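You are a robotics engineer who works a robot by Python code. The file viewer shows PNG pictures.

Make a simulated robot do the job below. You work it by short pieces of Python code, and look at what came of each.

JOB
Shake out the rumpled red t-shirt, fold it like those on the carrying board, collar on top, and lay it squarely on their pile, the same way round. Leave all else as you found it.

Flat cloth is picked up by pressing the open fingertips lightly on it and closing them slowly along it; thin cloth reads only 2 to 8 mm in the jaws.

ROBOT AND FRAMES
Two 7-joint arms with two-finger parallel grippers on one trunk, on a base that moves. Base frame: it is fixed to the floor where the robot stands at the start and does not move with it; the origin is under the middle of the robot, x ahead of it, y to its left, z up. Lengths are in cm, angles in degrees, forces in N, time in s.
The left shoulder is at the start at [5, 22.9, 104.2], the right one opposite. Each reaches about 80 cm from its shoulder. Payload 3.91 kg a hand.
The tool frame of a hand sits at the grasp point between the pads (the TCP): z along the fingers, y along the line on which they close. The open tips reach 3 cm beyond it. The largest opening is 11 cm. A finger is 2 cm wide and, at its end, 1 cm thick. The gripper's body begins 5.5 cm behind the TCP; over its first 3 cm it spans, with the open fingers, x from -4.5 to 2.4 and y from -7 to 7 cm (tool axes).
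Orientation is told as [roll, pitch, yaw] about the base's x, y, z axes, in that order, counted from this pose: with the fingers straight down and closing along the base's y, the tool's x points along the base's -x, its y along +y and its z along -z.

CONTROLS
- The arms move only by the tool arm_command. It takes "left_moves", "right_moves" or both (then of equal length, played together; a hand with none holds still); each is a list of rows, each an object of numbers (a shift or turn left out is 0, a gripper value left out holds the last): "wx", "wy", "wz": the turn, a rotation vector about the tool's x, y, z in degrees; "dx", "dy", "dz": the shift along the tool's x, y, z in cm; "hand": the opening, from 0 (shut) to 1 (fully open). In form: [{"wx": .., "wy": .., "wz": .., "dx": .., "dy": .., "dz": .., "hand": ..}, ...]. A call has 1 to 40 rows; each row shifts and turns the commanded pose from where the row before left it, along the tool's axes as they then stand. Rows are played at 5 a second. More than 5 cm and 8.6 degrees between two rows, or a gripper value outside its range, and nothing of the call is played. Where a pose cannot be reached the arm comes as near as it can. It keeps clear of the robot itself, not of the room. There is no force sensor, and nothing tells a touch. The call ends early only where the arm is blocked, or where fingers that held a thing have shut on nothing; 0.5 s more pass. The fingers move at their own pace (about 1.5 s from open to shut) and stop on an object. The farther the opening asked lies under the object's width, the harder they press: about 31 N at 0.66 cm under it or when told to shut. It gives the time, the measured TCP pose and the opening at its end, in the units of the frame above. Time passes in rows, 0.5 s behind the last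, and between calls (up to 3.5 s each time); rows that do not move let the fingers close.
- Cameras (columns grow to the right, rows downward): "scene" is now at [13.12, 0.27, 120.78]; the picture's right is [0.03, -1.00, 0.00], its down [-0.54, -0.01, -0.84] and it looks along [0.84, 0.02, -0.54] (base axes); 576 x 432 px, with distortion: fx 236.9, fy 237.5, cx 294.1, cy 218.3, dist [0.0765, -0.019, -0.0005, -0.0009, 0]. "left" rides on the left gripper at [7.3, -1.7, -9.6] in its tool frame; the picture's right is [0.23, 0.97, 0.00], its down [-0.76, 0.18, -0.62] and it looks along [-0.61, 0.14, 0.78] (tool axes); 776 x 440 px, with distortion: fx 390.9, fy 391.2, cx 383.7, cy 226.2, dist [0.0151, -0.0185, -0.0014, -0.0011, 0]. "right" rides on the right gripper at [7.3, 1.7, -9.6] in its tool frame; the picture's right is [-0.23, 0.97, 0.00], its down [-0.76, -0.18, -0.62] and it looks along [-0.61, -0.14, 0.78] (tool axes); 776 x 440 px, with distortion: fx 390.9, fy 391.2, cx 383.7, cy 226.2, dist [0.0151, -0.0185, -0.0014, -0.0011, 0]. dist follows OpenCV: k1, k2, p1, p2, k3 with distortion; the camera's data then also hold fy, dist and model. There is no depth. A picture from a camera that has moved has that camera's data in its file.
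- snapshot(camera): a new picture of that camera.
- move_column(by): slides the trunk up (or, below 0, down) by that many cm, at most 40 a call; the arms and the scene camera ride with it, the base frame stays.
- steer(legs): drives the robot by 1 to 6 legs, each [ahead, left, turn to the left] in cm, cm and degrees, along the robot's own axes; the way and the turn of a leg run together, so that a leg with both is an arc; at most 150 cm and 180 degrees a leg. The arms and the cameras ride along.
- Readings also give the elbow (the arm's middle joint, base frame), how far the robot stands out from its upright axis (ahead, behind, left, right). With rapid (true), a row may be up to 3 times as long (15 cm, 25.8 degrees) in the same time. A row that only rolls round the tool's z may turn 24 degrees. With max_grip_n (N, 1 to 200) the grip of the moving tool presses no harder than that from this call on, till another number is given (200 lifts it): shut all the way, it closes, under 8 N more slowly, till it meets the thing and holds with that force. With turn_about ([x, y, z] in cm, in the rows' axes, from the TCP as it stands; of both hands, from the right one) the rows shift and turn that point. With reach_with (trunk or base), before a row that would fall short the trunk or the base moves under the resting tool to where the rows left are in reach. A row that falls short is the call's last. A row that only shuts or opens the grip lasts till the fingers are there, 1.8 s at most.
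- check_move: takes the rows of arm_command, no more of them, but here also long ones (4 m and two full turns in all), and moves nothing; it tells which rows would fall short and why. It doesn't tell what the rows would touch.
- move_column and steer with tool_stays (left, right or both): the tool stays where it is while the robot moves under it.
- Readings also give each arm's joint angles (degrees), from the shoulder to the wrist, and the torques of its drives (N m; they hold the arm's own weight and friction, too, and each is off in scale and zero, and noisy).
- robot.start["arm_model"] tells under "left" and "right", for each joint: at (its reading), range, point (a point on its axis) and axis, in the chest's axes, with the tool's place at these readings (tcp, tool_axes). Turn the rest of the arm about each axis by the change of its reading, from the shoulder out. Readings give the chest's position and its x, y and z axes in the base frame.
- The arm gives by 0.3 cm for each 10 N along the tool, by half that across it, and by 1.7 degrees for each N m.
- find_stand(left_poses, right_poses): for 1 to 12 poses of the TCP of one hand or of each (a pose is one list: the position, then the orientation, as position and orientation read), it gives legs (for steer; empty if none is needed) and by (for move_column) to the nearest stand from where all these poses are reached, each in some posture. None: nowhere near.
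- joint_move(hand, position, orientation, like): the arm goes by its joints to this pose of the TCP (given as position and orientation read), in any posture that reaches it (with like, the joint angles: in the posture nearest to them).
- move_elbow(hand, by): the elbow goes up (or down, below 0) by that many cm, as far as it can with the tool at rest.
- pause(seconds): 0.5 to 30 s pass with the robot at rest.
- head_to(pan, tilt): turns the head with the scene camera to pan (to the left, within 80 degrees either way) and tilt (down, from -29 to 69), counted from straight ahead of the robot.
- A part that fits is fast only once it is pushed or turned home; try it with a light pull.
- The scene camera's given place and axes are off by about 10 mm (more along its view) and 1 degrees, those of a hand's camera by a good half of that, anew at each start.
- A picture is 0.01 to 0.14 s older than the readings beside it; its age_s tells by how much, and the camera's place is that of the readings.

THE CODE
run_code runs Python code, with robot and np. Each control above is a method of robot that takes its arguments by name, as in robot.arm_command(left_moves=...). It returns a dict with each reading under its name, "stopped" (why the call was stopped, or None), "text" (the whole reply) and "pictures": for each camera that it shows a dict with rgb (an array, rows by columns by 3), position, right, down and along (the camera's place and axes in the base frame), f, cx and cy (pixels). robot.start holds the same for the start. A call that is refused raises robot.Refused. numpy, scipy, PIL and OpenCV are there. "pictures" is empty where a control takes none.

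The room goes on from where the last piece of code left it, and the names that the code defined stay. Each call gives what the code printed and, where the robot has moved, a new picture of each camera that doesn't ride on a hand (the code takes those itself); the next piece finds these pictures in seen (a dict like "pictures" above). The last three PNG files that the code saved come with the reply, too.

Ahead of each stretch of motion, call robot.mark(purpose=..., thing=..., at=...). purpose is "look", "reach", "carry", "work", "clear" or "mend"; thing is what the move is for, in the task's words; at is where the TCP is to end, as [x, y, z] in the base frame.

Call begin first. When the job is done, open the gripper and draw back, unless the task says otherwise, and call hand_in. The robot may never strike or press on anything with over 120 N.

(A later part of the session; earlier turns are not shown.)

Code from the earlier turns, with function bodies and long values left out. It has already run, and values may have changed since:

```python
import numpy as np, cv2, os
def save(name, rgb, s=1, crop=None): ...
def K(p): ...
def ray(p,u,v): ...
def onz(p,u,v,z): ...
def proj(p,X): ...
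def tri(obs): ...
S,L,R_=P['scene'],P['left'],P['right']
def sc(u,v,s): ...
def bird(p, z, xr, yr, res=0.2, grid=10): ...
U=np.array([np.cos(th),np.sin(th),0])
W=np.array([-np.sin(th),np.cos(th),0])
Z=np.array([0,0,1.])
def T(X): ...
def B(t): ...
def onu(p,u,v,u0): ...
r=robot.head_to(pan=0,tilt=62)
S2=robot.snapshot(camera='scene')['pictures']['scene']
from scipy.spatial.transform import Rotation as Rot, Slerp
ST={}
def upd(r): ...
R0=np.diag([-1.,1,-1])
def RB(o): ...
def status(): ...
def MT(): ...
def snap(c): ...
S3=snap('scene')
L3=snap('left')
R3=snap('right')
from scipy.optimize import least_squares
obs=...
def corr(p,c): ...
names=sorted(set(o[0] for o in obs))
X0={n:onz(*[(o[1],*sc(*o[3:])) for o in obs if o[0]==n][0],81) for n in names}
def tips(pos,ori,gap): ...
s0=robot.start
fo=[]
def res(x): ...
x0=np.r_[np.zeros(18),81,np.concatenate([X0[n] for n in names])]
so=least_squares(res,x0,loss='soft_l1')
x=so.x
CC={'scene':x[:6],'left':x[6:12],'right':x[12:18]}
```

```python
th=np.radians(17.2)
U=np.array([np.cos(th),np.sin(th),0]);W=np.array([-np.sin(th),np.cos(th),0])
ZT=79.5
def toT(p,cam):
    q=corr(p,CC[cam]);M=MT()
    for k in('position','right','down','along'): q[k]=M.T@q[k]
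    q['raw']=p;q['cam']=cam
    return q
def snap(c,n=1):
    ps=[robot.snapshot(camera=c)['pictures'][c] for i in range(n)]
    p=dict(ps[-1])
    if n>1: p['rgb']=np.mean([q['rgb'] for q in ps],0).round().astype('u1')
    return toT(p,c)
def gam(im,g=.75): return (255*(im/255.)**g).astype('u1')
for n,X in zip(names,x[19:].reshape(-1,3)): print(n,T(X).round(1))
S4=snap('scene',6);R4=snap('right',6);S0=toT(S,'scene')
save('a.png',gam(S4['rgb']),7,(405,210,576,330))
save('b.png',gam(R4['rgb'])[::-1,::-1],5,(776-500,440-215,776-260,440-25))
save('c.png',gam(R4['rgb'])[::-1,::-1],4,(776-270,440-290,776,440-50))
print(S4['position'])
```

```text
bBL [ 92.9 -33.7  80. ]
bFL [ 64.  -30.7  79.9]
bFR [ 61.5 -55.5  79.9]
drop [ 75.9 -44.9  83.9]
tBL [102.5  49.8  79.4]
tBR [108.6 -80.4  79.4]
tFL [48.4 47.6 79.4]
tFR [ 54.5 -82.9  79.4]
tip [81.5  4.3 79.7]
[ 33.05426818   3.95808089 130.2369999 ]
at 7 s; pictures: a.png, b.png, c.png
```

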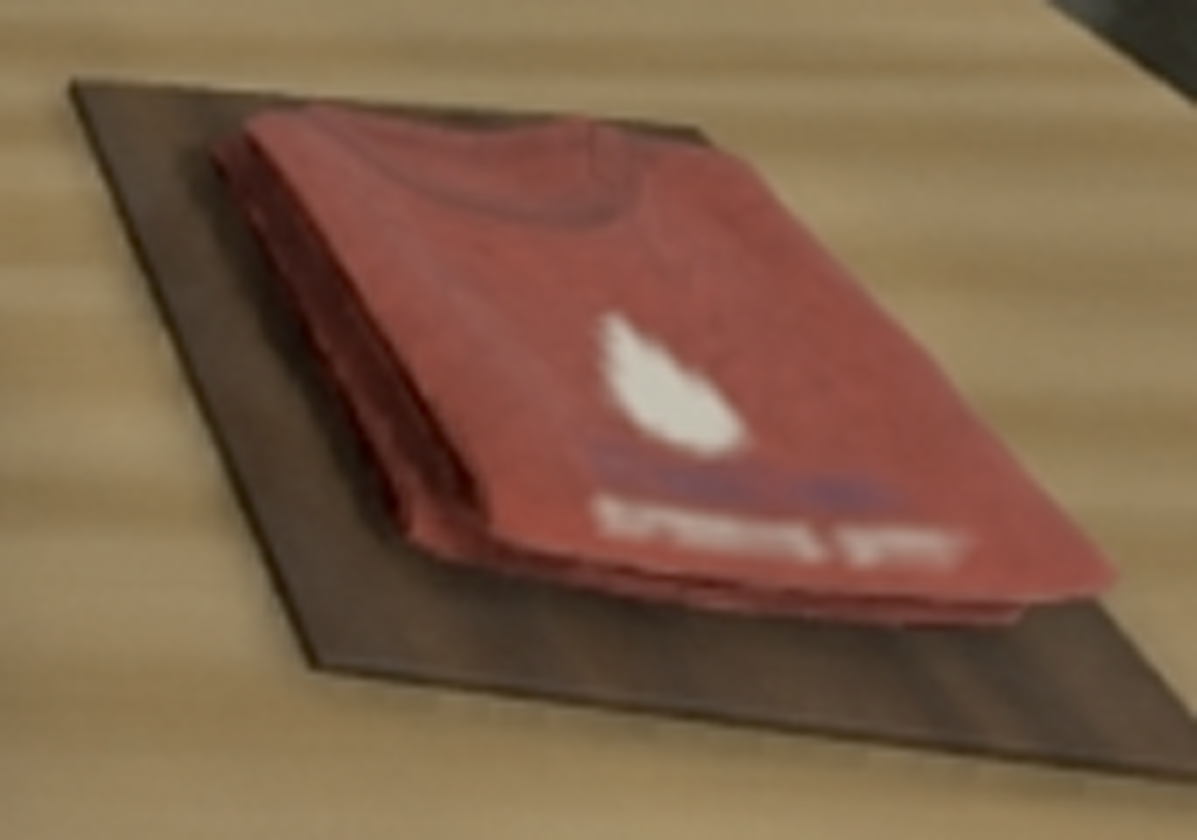

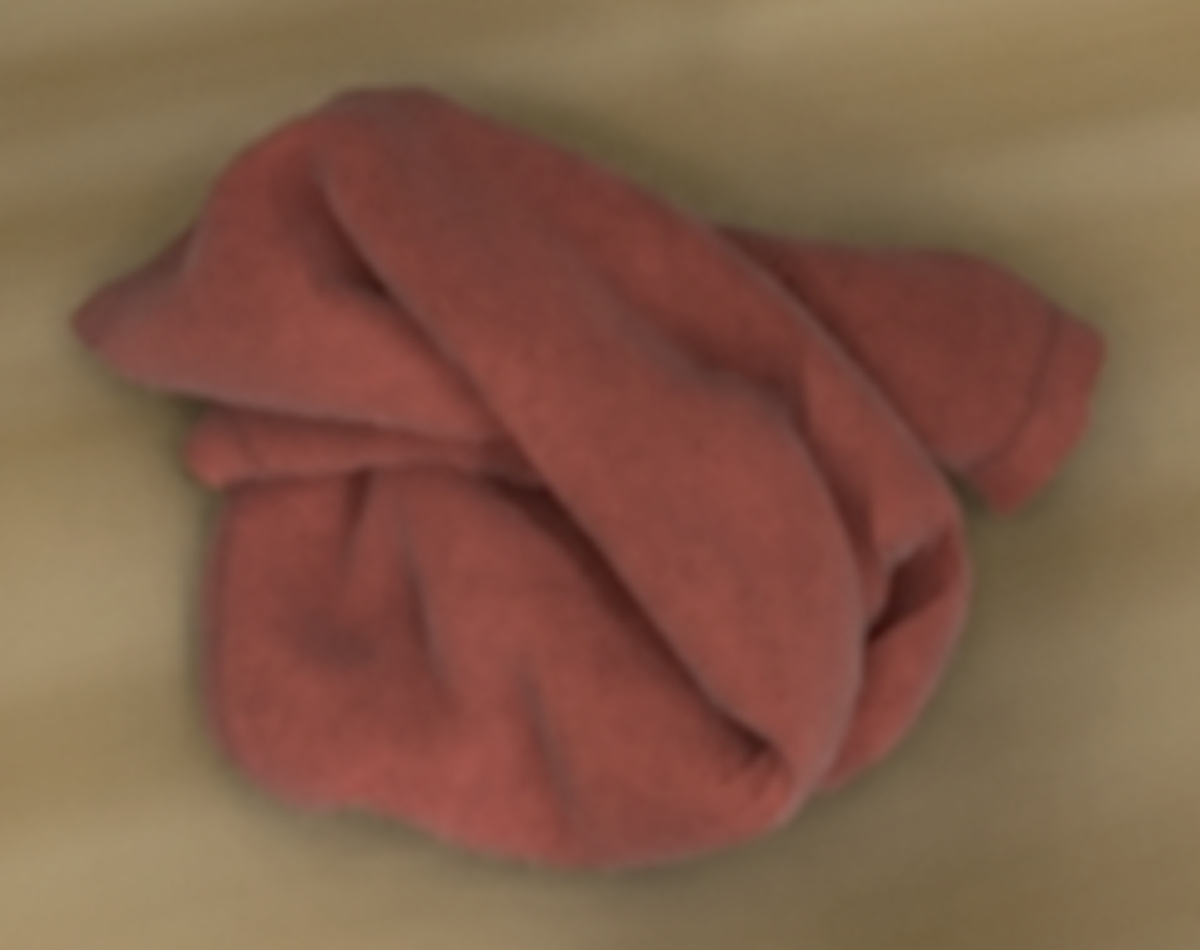

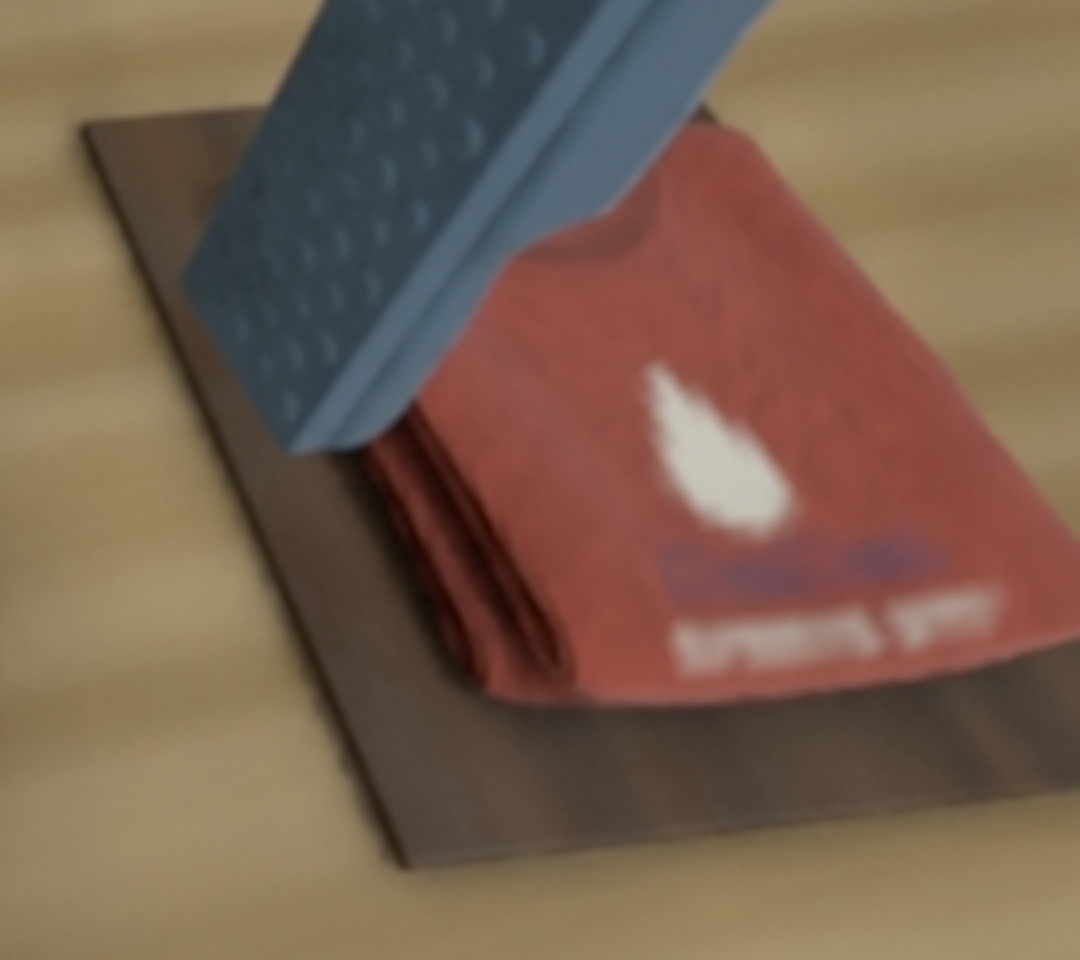

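```python
th=np.radians(19.8)
U=np.array([np.cos(th),np.sin(th),0]);W=np.array([-np.sin(th),np.cos(th),0])
for n,X in zip(names,x[19:].reshape(-1,3)): print(n,T(X).round(1))
S4=toT(S4['raw'],'scene');R4=toT(R4['raw'],'right');S0=toT(S,'scene');L4=snap('left',3);L0=toT(L,'left')
save('a.png',np.hstack([gam(bird(p,83.8,(58,98),(-62,-28),0.07,5)) for p in (S4,R4,S0)]))
save('b.png',np.hstack([gam(bird(p,80.5,(60,96),(-28,8),0.06,5)) for p in (S4,R4)]))
save('c.png',gam(S4['rgb']),9,(285,215,405,305))
for a in [(1105,345),(1010,515),(195,445),(75,322),(960,255)]:
    u=500-(a[0]+.5)/5-.5+0; v=215-(a[1]+.5)/5-.5
    print(a,onz(R4,u,v,80.3).round(1))
```

```text
bBL [ 91.3 -37.8  80. ]
bFL [ 62.6 -33.5  79.9]
bFR [ 58.9 -58.2  79.9]
drop [ 73.8 -48.3  83.9]
tBL [104.6  45.1  79.4]
tBR [104.8 -85.2  79.4]
tFL [50.5 45.4 79.4]
tFR [ 50.7 -85.3  79.4]
tip [81.6  0.6 79.7]
(1105, 345) [ 73.9 -25.1  80.3]
(1010, 515) [ 70.3 -21.   80.3]
(195, 445) [77.  -2.1 80.3]
(75, 322) [81.2  0.5 80.3]
(960, 255) [ 77.3 -22.5  80.3]
at 7 s; pictures: a.png, b.png, c.png
```

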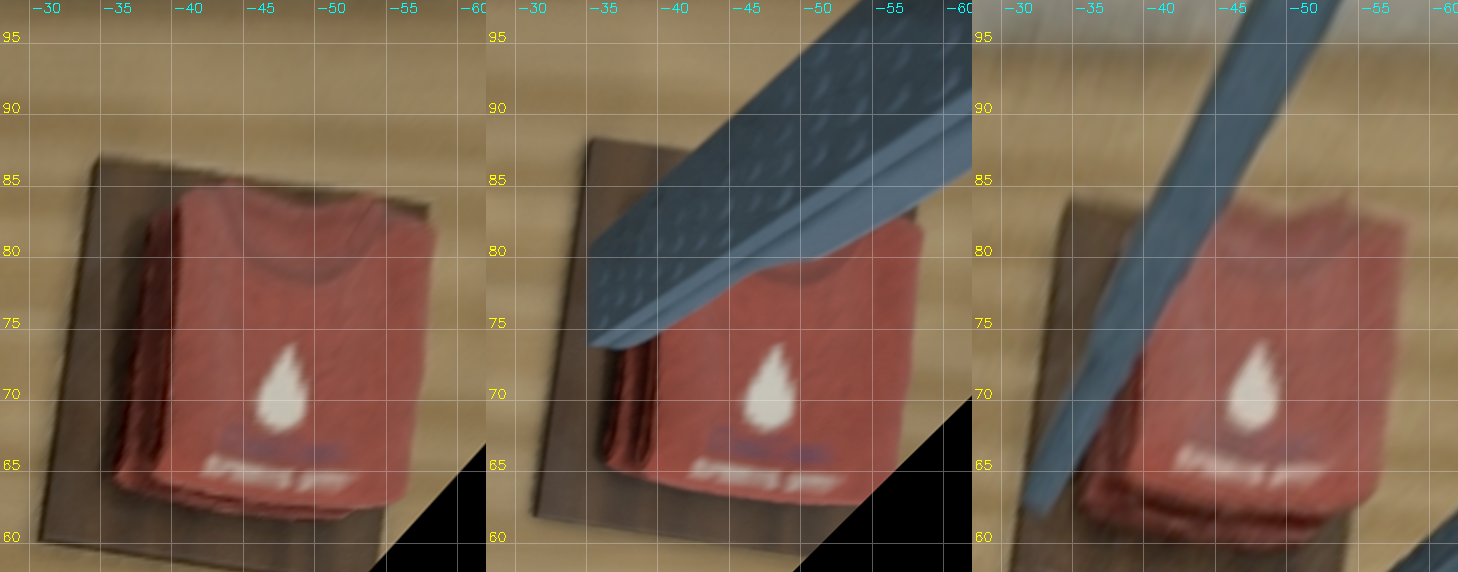

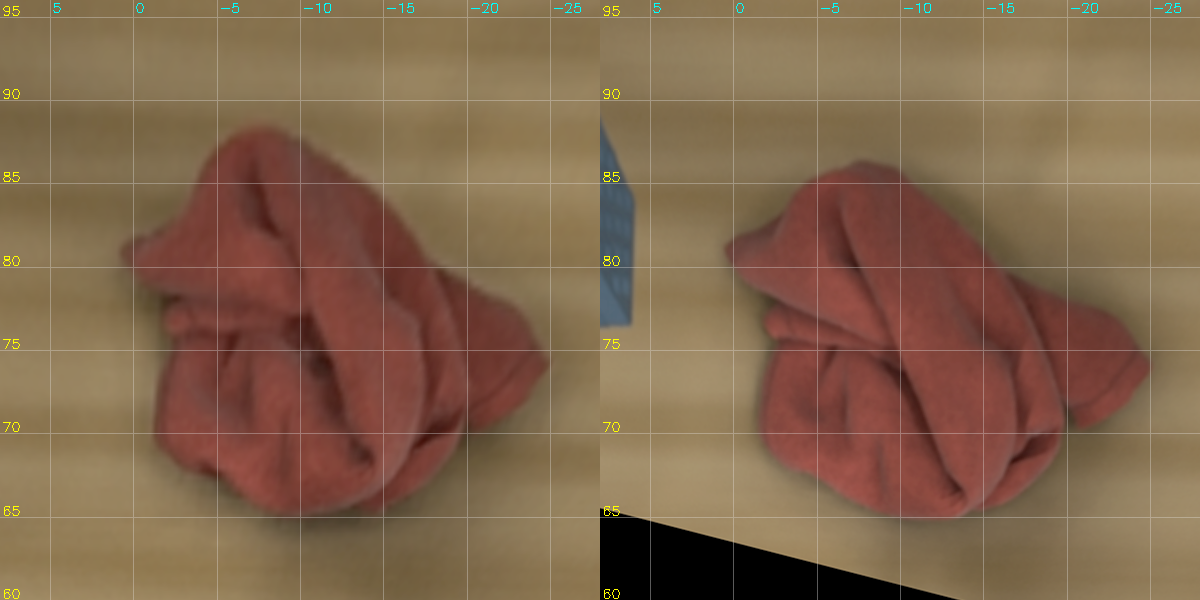

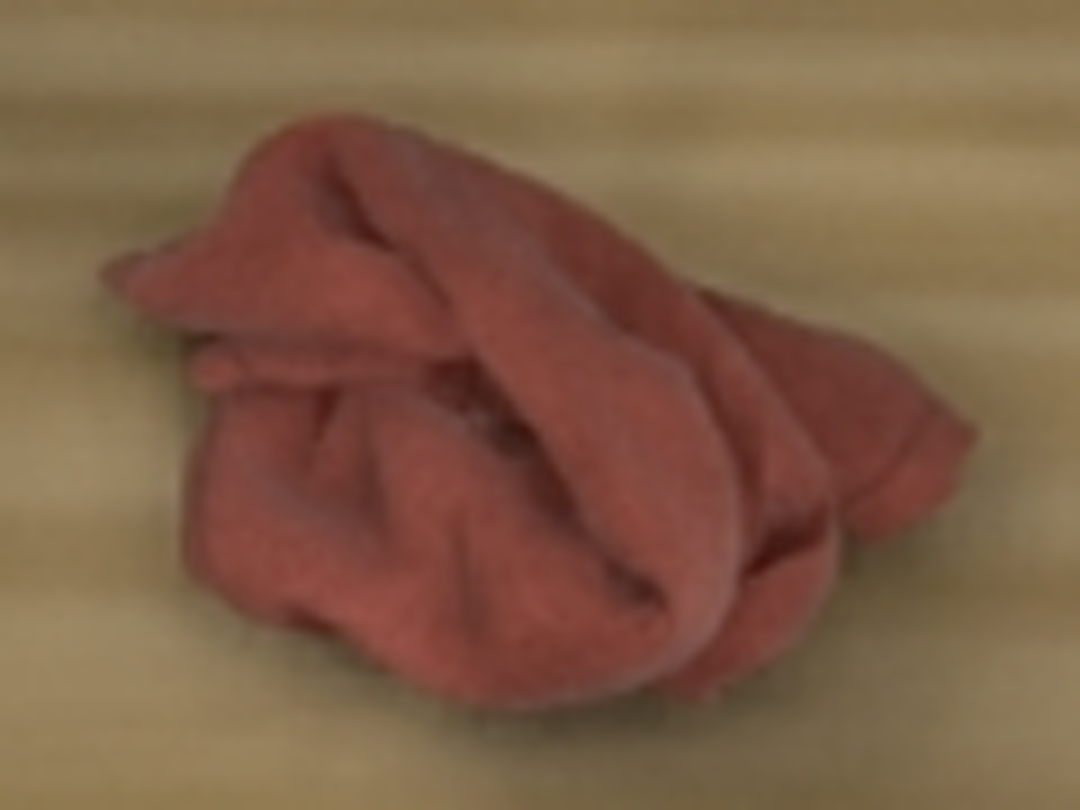

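```python
from scipy.interpolate import PchipInterpolator
def RT(o): return Rot.from_euler('xyz',o,degrees=True).as_matrix()@R0   # rpy in table frame -> matrix
def rpy(Rm): return Rot.from_matrix(Rm@R0).as_euler('xyz',degrees=True)
def cur(h): return T(ST[h+'_position']), MT().T@RB(ST[h+'_orientation'])
def ori(yaw=0,tilt=0,az=0):
    # fingers down with yaw, then leaned by tilt so that the fingers point toward azimuth az
    a=np.radians(az);ax=np.array([np.sin(a),-np.cos(a),0])
    return Rot.from_rotvec(ax*np.radians(tilt)).as_matrix()@RT([0,0,yaw])
HAND={'left':1.,'right':1.};CMD={}
def start_pose(h):
    p,Rm=cur(h)
    if h in CMD and np.linalg.norm(CMD[h][0]-p)<0.0: return CMD[h]
    return p,Rm
def sample(h,keys,ease=True):
    # keys: (n_rows, pos|None, R|None, gap_cm|None)
    p,Rm=start_pose(h);ts=[0];ps=[p];Rs=[Rm];gs=[HAND[h]]
    for k in keys:
        n,pp,RR,g=(list(k)+[None]*3)[:4]
        ts.append(ts[-1]+n);ps.append(ps[-1] if pp is None else np.array(pp,float));Rs.append(Rs[-1] if RR is None else RR);gs.append(gs[-1] if g is None else g/11.)
    t=np.arange(1,ts[-1]+1)
    if ease and len(ts)>=2:
        # soft start and end by mirrored knots
        tt=[-1]+ts+[ts[-1]+1];f=PchipInterpolator(tt,np.array([ps[0]]+ps+[ps[-1]]));lin=np.array([np.interp(t,ts,np.array(ps)[:,i]) for i in range(3)]).T
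        Pn=f(t) if len(ts)>2 else .6*f(t)+.4*lin
    else: Pn=np.array([np.interp(t,ts,np.array(ps)[:,i]) for i in range(3)]).T
    Rn=Slerp(ts,Rot.from_matrix(np.array(Rs)))(t).as_matrix()
    return list(zip(Pn,Rn,np.interp(t,ts,gs)))
def rows_of(h,seq):
    p,Rm=start_pose(h);out=[];g0=HAND[h]
    for pn,Rn,g in seq:
        d=Rm.T@(pn-p);w=np.degrees(Rot.from_matrix(Rm.T@Rn).as_rotvec())
        row=dict(dx=d[0],dy=d[1],dz=d[2],wx=w[0],wy=w[1],wz=w[2])
        if abs(g-g0)>1e-6: row['hand']=min(1,max(0,g))
        out.append({k:round(float(v),4) for k,v in row.items()});p,Rm,g0=pn,Rn,g
    return out
def go(left=None,right=None,check=False,ease=True,seq=False,quiet=False,**kw):
    sq={h:(k if seq else sample(h,k,ease)) for h,k in(('left',left),('right',right)) if k}
    n=max(len(s) for s in sq.values())
    for h in sq: sq[h]=sq[h]+[sq[h][-1]]*(n-len(sq[h]))
    a={h+'_moves':rows_of(h,s) for h,s in sq.items()}
    mx={h:(round(max(np.linalg.norm([r['dx'],r['dy'],r['dz']]) for r in v),1),round(max(np.linalg.norm([r['wx'],r['wy'],r['wz']]) for r in v),1)) for h,v in a.items()}
    if check:
        r=robot.check_move(**a);print(n,mx,r['text']);return r
    r=upd(robot.arm_command(**a,**kw))
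    for h,s in sq.items(): HAND[h]=s[-1][2];CMD[h]=s[-1][:2]
    if not quiet: status()
    return r
def mark(purpose,thing,t): robot.mark(purpose=purpose,thing=thing,at=[round(float(v),1) for v in B(t)])
SH='red t-shirt'
status()
k=[(13,[74,-22.7,91],ori(-90),8.5)]
go(right=k,check=True)
go(right=[(5,[74,-22.7,91],ori(-90)),(1,[74,-22.7,82.5]),(5,[66,-15,115],ori(-90,40,30)),(5,[62,-8,140],ori(-90,70,50))],check=True)
```

```text
left T [ 68.7  34.9 115.7] rpyT [ 0.  0. -2.] gap 11.01 q [132, 53, -117, 87, -66, 99, -150] elb [ 43.  49. 129.]
right T [ 61.   -8.5 117.4] rpyT [-0.  0. -2.] gap 11.01 q [124, 31, -95, 98, -59, 98, -111] elb [ 48. -35. 131.]
t 6.6 stopped None base [18.32, 9.58, 17.9] chest [ 20.9   2.8 116.3] out [51.0, 30.0, 54.0, 43.0]
13 {'right_moves': (np.float64(3.3), np.float64(6.8))} every row is in reach
16 {'right_moves': (np.float64(9.0), np.float64(17.7))} every row is in reach
at 7 s; pictures: scene
```

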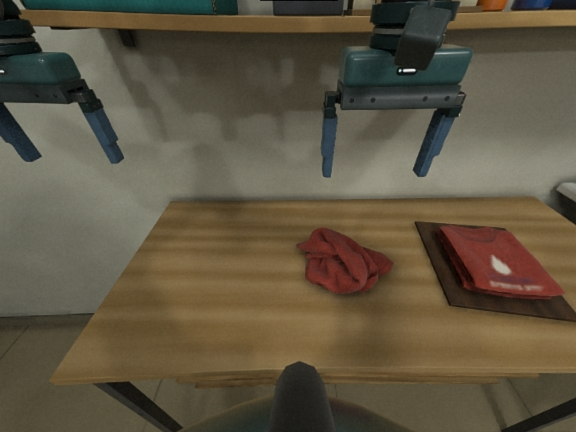

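```python
mark('reach',SH,[74,-22.7,82.6])
go(right=k)
R5=snap('right',3);S5=snap('scene',3)
save('a.png',gam(R5['rgb']),1.5)
save('b.png',np.hstack([gam(bird(p,80.3,(62,86),(-32,-10),0.05,2)) for p in (R5,R4,S4)]))
print(ST['right_joint torques'])
```

```text
left T [ 68.7  34.9 115.9] rpyT [ 0.  0. -2.] gap 11.01 q [132, 53, -117, 87, -66, 100, -150] elb [ 43.  49. 129.]
right T [ 74.  -22.7  91. ] rpyT [ -0.   0. -90.] gap 8.4 q [100, 37, -119, 80, -77, 70, -53] elb [ 50. -38. 120.]
t 9.8 stopped None base [18.32, 9.58, 17.9] chest [ 20.8   2.8 116.2] out [60.0, 30.0, 54.0, 48.0]
[16.07, -0.76, 5.21, -1.7, 0.05, -0.15, -0.04]
at 10 s; pictures: scene, a.png, b.png
```

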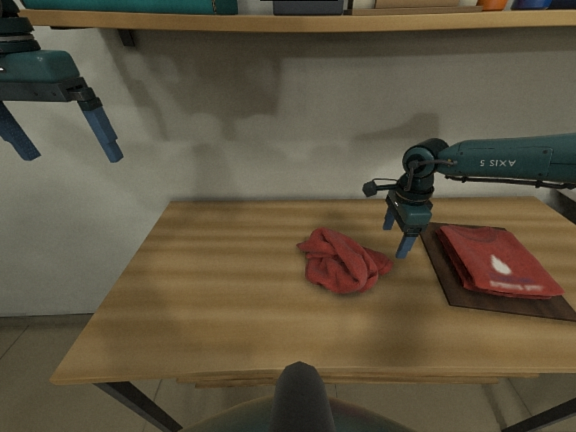

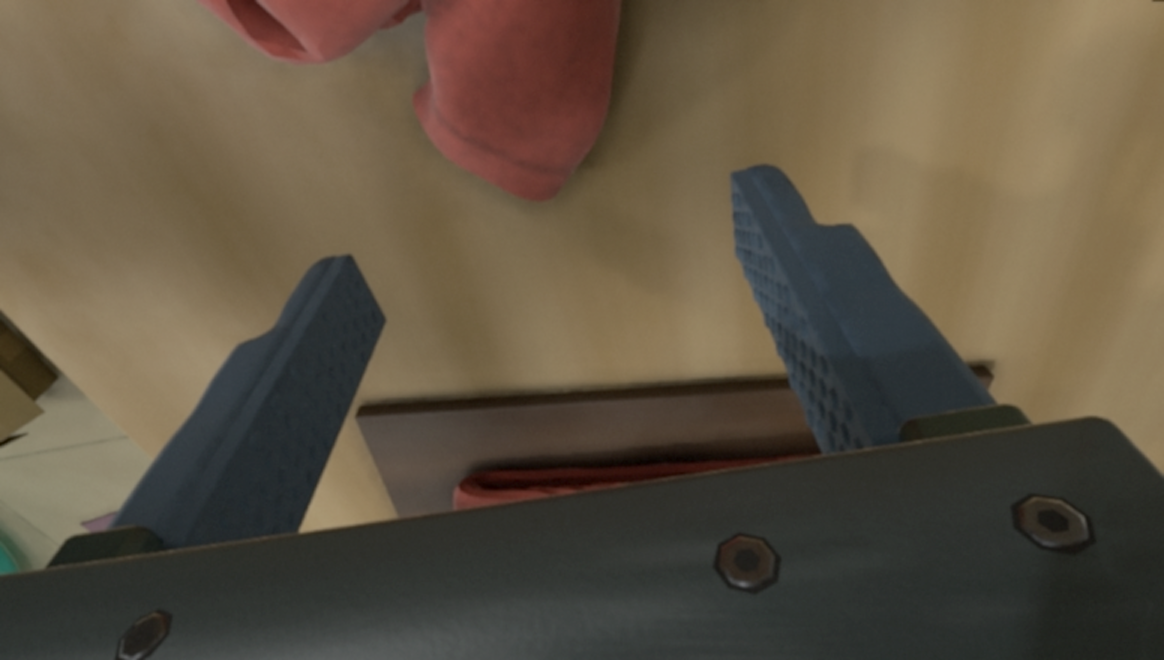

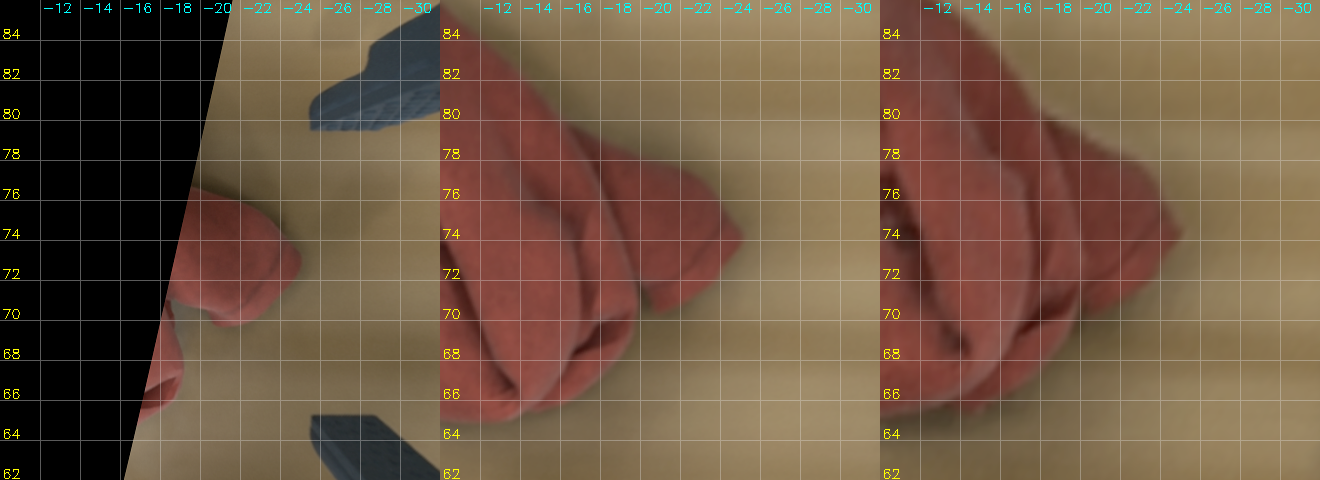

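```python
obs+=[('bFL',R5['raw'],'r',357,408,1.5),('bBL',R5['raw'],'r',995,362,1.5)]
names=sorted(set(o[0] for o in obs))
def toolpt(st,h,v): return np.array(st[h+'_position'])+RB(st[h+'_orientation'])@np.array(v)
st5=dict(ST)
fo2=[]
for p,c,st,h,g,px in[(R_,'r',s0,'right',11.0,[(297,266),(335,322),(794,160),(796,240)]),(R5['raw'],'r',st5,'right',8.4,[(351,255),(385,320),(732,172),(735,255)]),(L,'l',s0,'left',11.0,[(321,209),(325,275),(773,300),(744,355)])]:
    for (sx,sy),uv in zip([(1,-1),(-1,-1),(1,1),(-1,1)],px): fo2.append((p,c,st,h,g,sx,sy,sc(*uv,1.5)))
def res2(y):
    x=y[:-3];C={'s':x[:6],'l':x[6:12],'r':x[12:18]};r=list(res(x));hw,dz,dg=y[-3:]
    for p,c,st,h,g,sx,sy,uv in fo2: r+=list((proj(corr(p,C[c]),toolpt(st,h,[sx*hw,sy*(g/2+dg),3+dz]))[0]-uv)/2.)
    return np.array(r+[(hw-1)/.2,dz/.1,dg/.1])
so=least_squares(res2,np.r_[x,1,0,0],loss='soft_l1');y=so.x;x=y[:-3]
CC={'scene':x[:6],'left':x[6:12],'right':x[12:18]}
print({k:v.round(2) for k,v in CC.items()},'zt',x[18],y[-3:]);print(np.round(so.fun,1))
for n,X in zip(names,x[19:].reshape(-1,3)): print(n,T(X).round(1))
R5=toT(R5['raw'],'right');R4=toT(R4['raw'],'right');S4=toT(S4['raw'],'scene')
print(tri([(R5,*sc(545,199,1.5)),(R4,*sc(418,217,1.5)),(S4,*sc(983,658,2.5))]))
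print(tri([(R5,*sc(414,100,1.5)),(R4,*sc(447,168,1.5))]))
```

```text
{'scene': array([ 0.08,  1.14,  0.64,  0.09, -0.25, -0.26]), 'left': array([ 0.52, -0.67, -0.38,  0.48, -0.03,  0.07]), 'right': array([0.35, 0.  , 1.05, 0.08, 0.84, 0.1 ])} zt 79.59401068905576 [ 0.92717152 -0.01087385  0.08560787]
[ 0.1 -0.4 -0.4  0.2 -0.1 -0.   1.3 -0.8 -0.6  0.4  0.2  0.  -0.2 -0.1
 -0.   0.  -0.1  0.1  0.6  0.3  0.2 -0.7  0.2  0.7 -0.9 -1.  -0.   0.9
 -0.  -0.  -0.1 -0.6 -0.2  0.3 -0.4  0.  -0.4  0.3  1.4  0.4 -0.3  0.4
  0.4  0.1 -0.9  0.2  0.3 -0.  -0.1 -0.2 -0.6  0.2  1.  -0.6 -0.4  0.2
  0.  -0.1  0.6 -0.7 -0.2  0.8  1.2  0.1  0.5  0.3  0.1 -0.2 -0.2  0.
  0.9 -0.2  0.4 -0.   0.2 -0.5 -0.4 -0.   0.1  1.4  0.8  0.1 -0.3 -0.3
  1.  -1.3 -0.8  1.  -0.1  0.1  0.7  0.   2.1  0.2  1.7  0.2 -0.5  0.7
 -0.1 -0.   0.   0.  -0.  -0.  -1.4  0.   1.   0.7 -1.6 -0.3 -1.9  0.2
  1.2  0.2  0.7 -0.8  2.3 -0.2 -0.3  0.2 -0.2 -0.2  0.3 -0.   0.   0.
 -0.2 -0.4 -0.1  0.9]
bBL [ 90.9 -37.1  80. ]
bFL [ 62.1 -33.   80.2]
bFR [ 58.4 -57.4  80.1]
drop [ 73.4 -47.5  84.1]
tBL [104.1  45.3  79.6]
tBR [104.1 -84.   79.6]
tFL [50.2 45.5 79.6]
tFR [ 50.3 -84.   79.6]
tip [81.2  0.9 79.8]
(array([ 73.29, -24.32,  81.08]), [0.12, 0.12, 0.14])
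(array([ 70.03, -20.57,  80.43]), [0.0, 0.0])
at 10 s; pictures: none, as the robot has not moved
```

```python
ZT=79.6
def torq(h,n=1): return np.array(ST[h+'_joint torques'])
mark('reach',SH,[73.4,-22,82.7])
go(right=[(4,[73.4,-22,84.0],ori(-90)),(2,[73.4,-22,82.7])])
print(torq('right'))
R6=snap('right',2)
save('a.png',gam(R6['rgb']),1.5)
```

```text
left T [ 68.7  34.9 115.9] rpyT [ 0. -0. -2.] gap 11.01 q [132, 53, -117, 87, -66, 100, -150] elb [ 43.  49. 129.]
right T [ 73.5 -22.   82.8] rpyT [ -0.  -0. -90.] gap 8.4 q [91, 34, -120, 76, -81, 62, -52] elb [ 51. -37. 116.]
t 11.3 stopped None base [18.32, 9.58, 17.9] chest [ 20.8   2.9 116.2] out [59.0, 30.0, 54.0, 46.0]
[15.15 -1.29  4.81 -1.91  0.02 -0.25 -0.09]
at 11 s; pictures: scene, a.png
```

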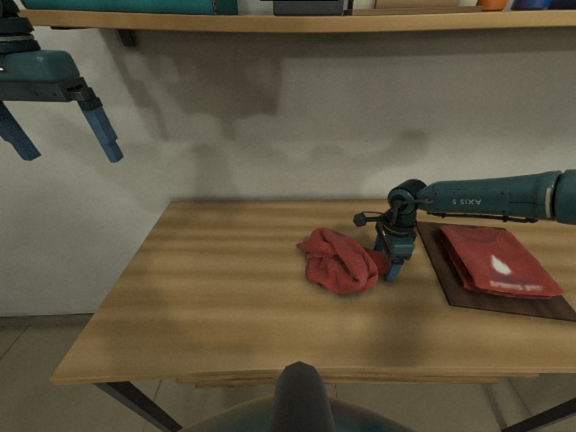

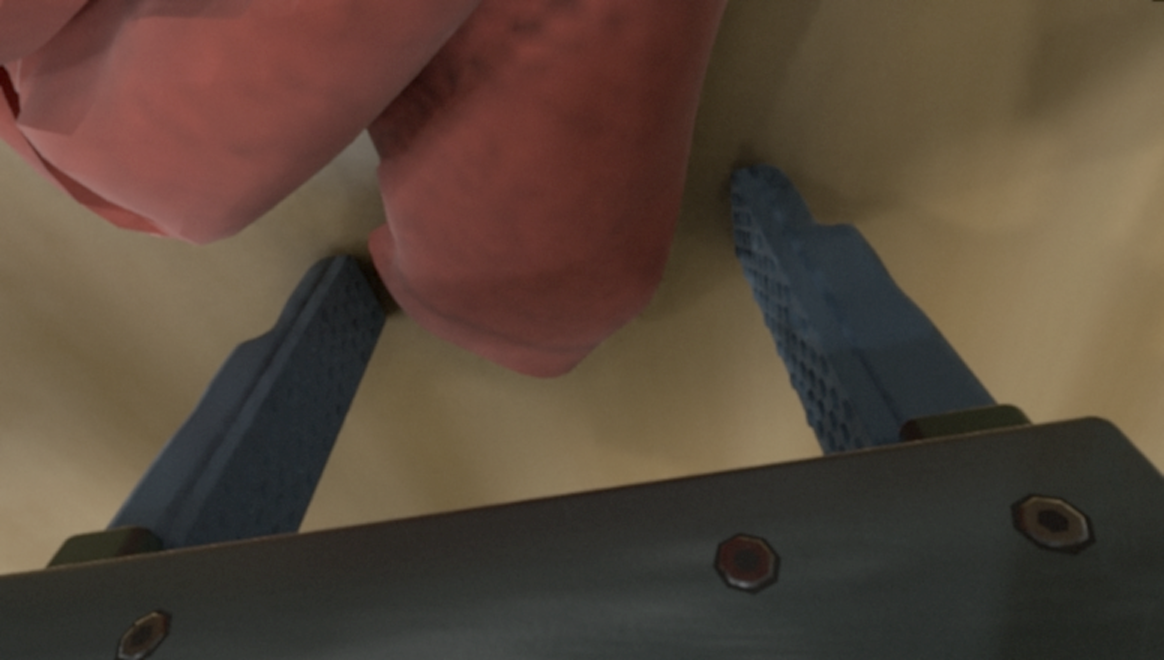

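```python
go(right=[(1,[73.4,-22,82.45],None,8.0),(6,None,None,1.5),(1,None,None,0)],ease=False)
print(torq('right'))
R6=snap('right',2)
save('a.png',gam(R6['rgb']),1.5)
```

```text
left T [ 68.6  34.9 116. ] rpyT [ 0. -0. -2.] gap 11.01 q [132, 53, -117, 87, -66, 100, -150] elb [ 43.  49. 129.]
right T [ 73.1 -22.   82.8] rpyT [ -0.  -0. -90.] gap 0.78 q [91, 34, -120, 76, -81, 62, -52] elb [ 51. -37. 116.]
t 19.0 stopped None base [18.32, 9.58, 17.9] chest [ 20.7   2.9 116.2] out [59.0, 30.0, 54.0, 46.0]
[13.78 -0.71  3.36 -2.88 -0.92 -1.61 -0.13]
at 19 s; pictures: scene, a.png
```

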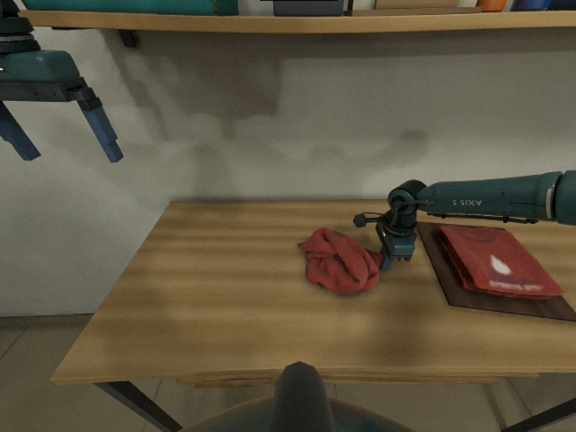

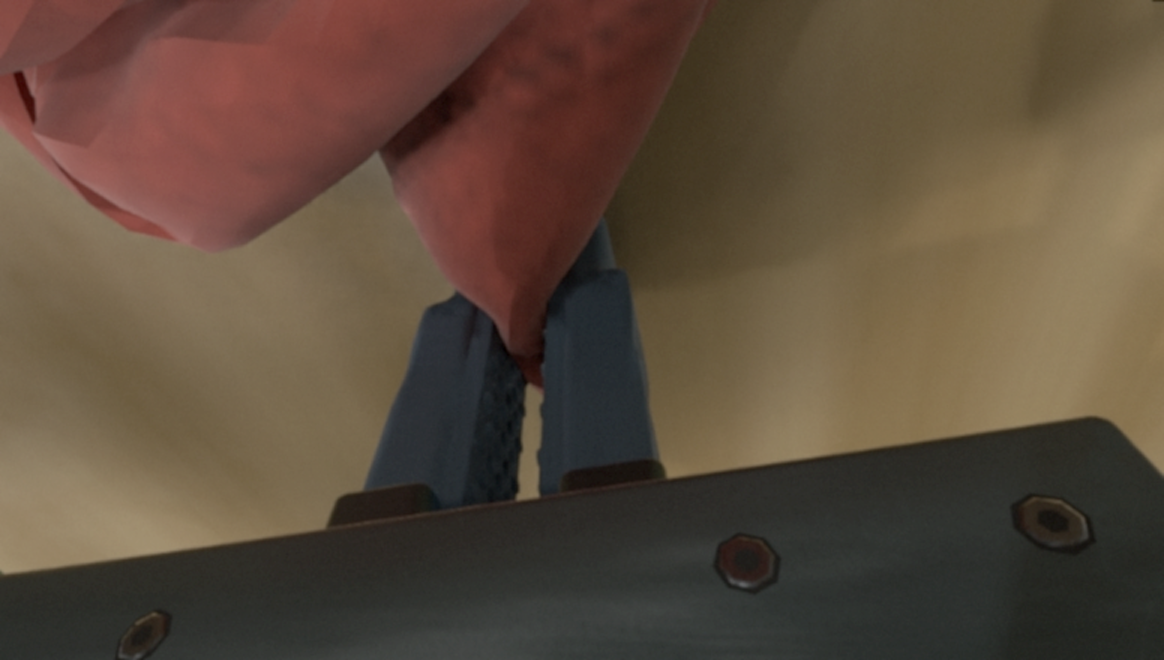

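```python
mark('work',SH,[66,-6,139])
go(right=[(5,[72,-18,96],ori(-90,10,40)),(7,[67,-10,121],ori(-90,45,45)),(6,[66,-6,139],ori(-90,70,50))])
upd(robot.head_to(pan=0,tilt=28))
S6=snap('scene',4)
save('a.png',gam(S6['rgb']),2.5)
```

```text
left T [ 68.7  34.8 115.9] rpyT [ 0.  0. -2.] gap 11.01 q [132, 53, -117, 87, -66, 99, -150] elb [ 43.  49. 129.]
right T [ 65.7  -6.2 138.6] rpyT [ 61.  46. -62.] gap 0.66 q [132, 49, -87, 104, -69, 47, -24] elb [ 41. -43. 131.]
t 23.0 stopped None base [18.32, 9.58, 17.9] chest [ 20.8   2.8 116.3] out [51.0, 30.0, 54.0, 51.0]
at 26 s; pictures: scene, a.png
```

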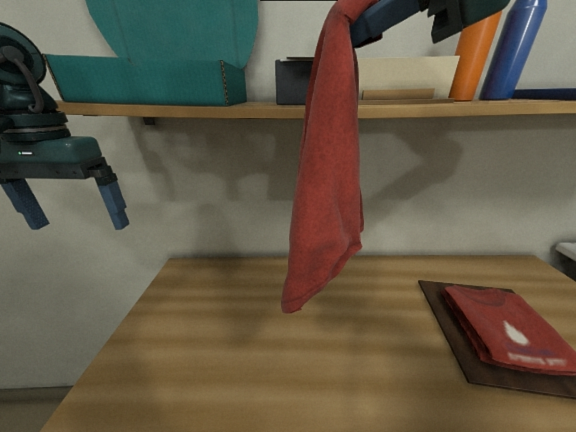

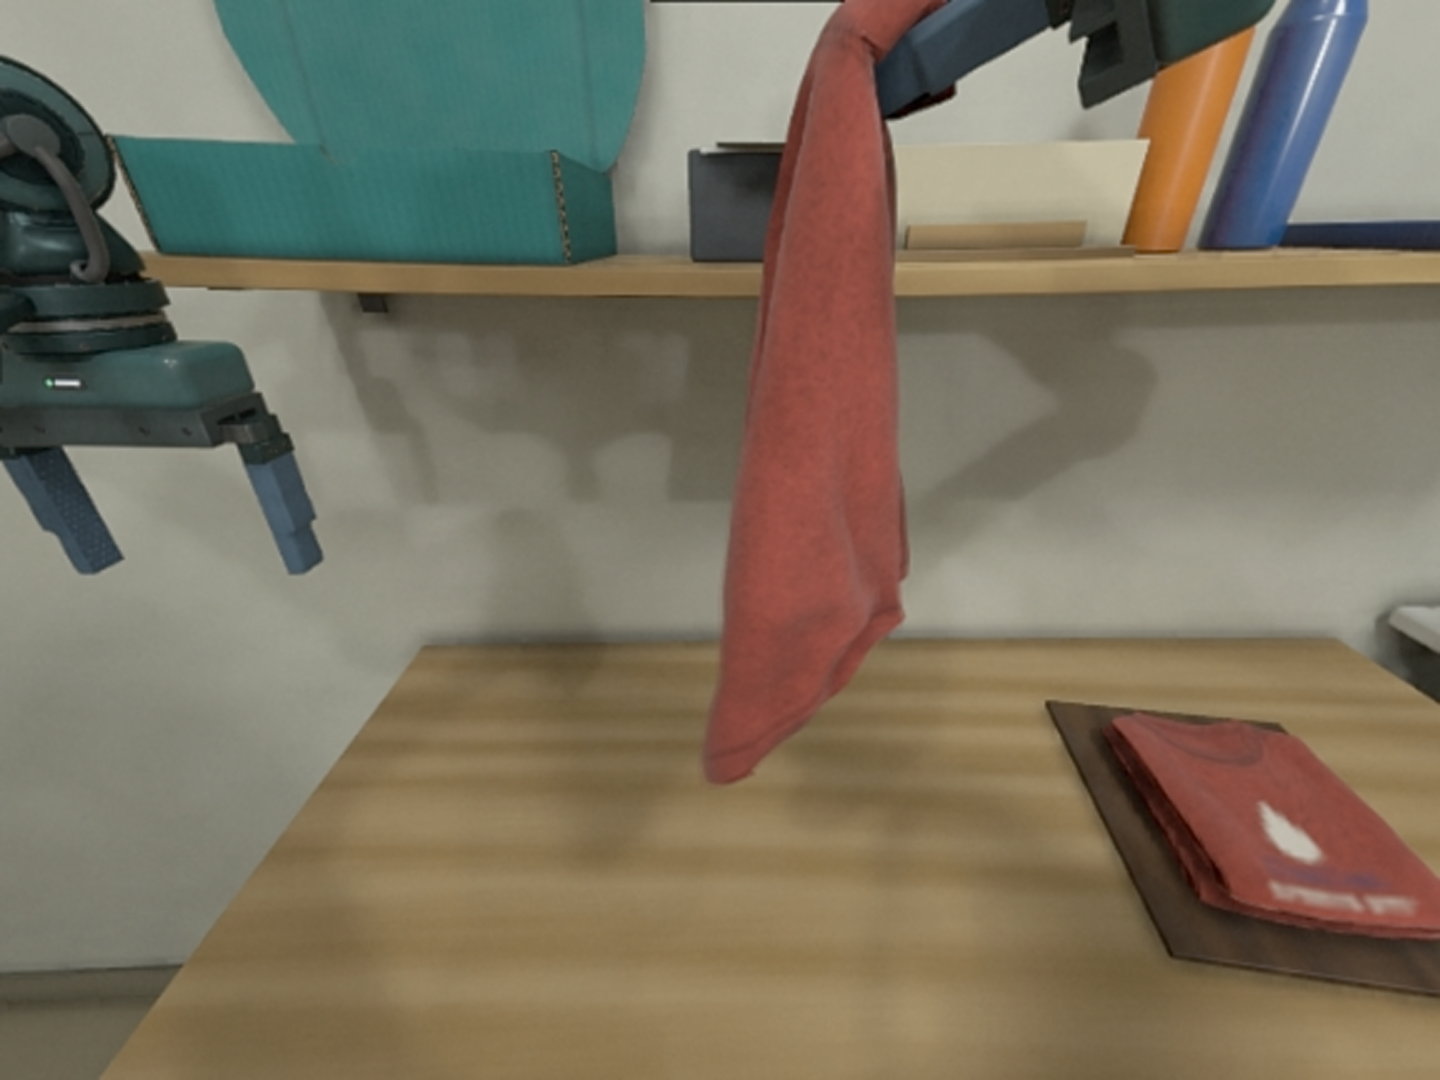

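```python
R7=snap('right',2)
save('a.png',gam(R7['rgb']),1.5)
save('b.png',gam(S6['rgb']),4,(240,0,400,330))
kl=[(16,[66,24,122],ori(90,85,-75),7)]
kr=[(16,[65,-4,138],ori(-90,70,90)@np.eye(3))]
go(left=kl,right=kr,check=True)
print(cur('right')[1].round(2));print(kr[0][2].round(2))
```

```text
16 {'left_moves': (np.float64(1.0), np.float64(7.4)), 'right_moves': (np.float64(0.2), np.float64(2.8))} every row is in reach
[[-0.33  0.72  0.61]
 [ 0.61 -0.32  0.72]
 [ 0.72  0.61 -0.34]]
[[-0.    1.    0.  ]
 [ 0.34  0.    0.94]
 [ 0.94  0.   -0.34]]
at 26 s; pictures: scene, a.png, b.png
```

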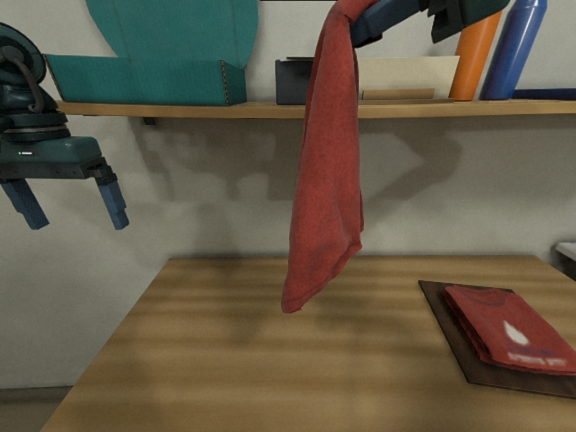

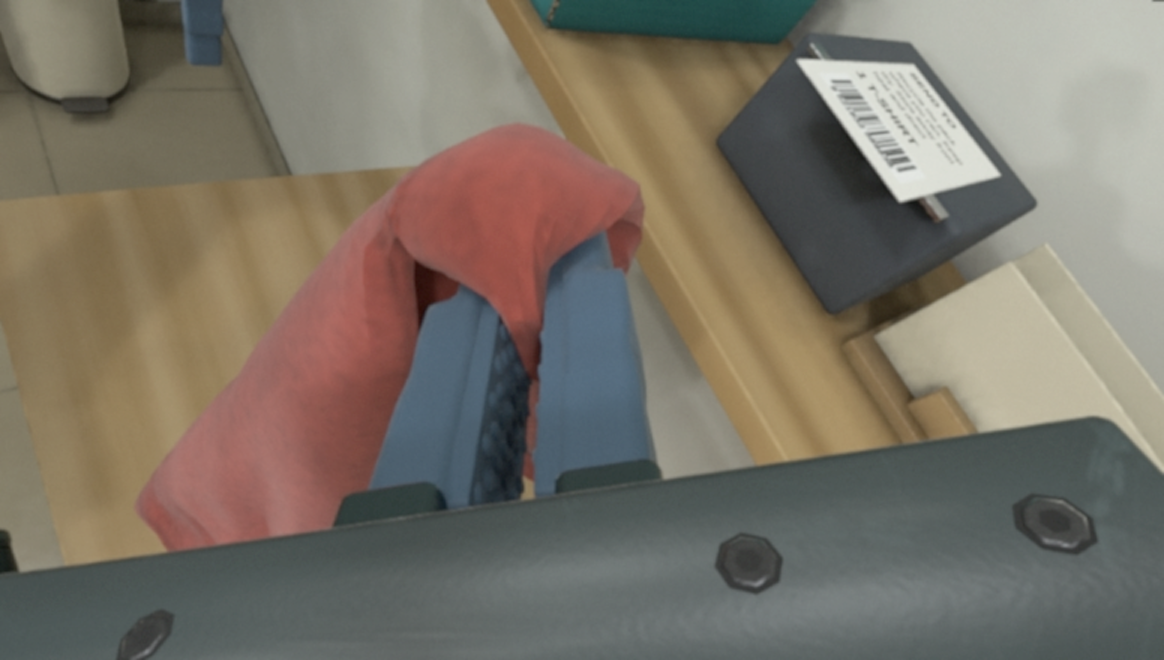

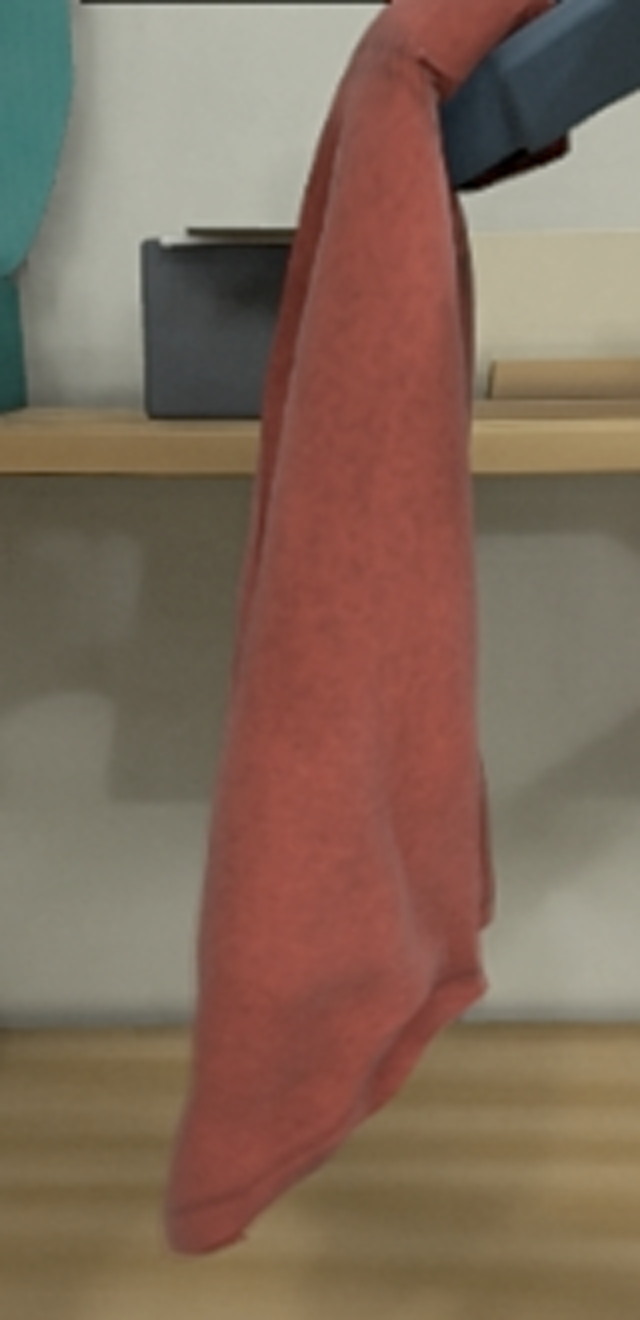

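```python
mark('reach',SH,[68,24,122])
kl=[(16,[69,25,121],ori(90,85,-85),7)]
kr=[(16,[65,-6,138],ori(-80,70,100))]
go(left=kl,right=kr)
S7=snap('scene',4);L7=snap('left',4)
save('a.png',gam(S7['rgb']),3,(150,0,450,360))
save('b.png',gam(L7['rgb'])[::-1,::-1] if False else gam(L7['rgb']),1.8)
```

```text
left T [ 69.  25. 121.] rpyT [-44.  83.  51.] gap 6.96 q [118, 69, -114, 92, 3, 63, -90] elb [ 39.  54. 121.]
right T [ 65.  -6. 138.] rpyT [  1.  70. -79.] gap 0.66 q [113, 37, -73, 73, -23, 78, -46] elb [ 48. -38. 127.]
t 30.2 stopped None base [18.32, 9.58, 17.9] chest [ 20.8   2.8 116.2] out [53.0, 30.0, 58.0, 47.0]
at 31 s; pictures: scene, a.png, b.png
```

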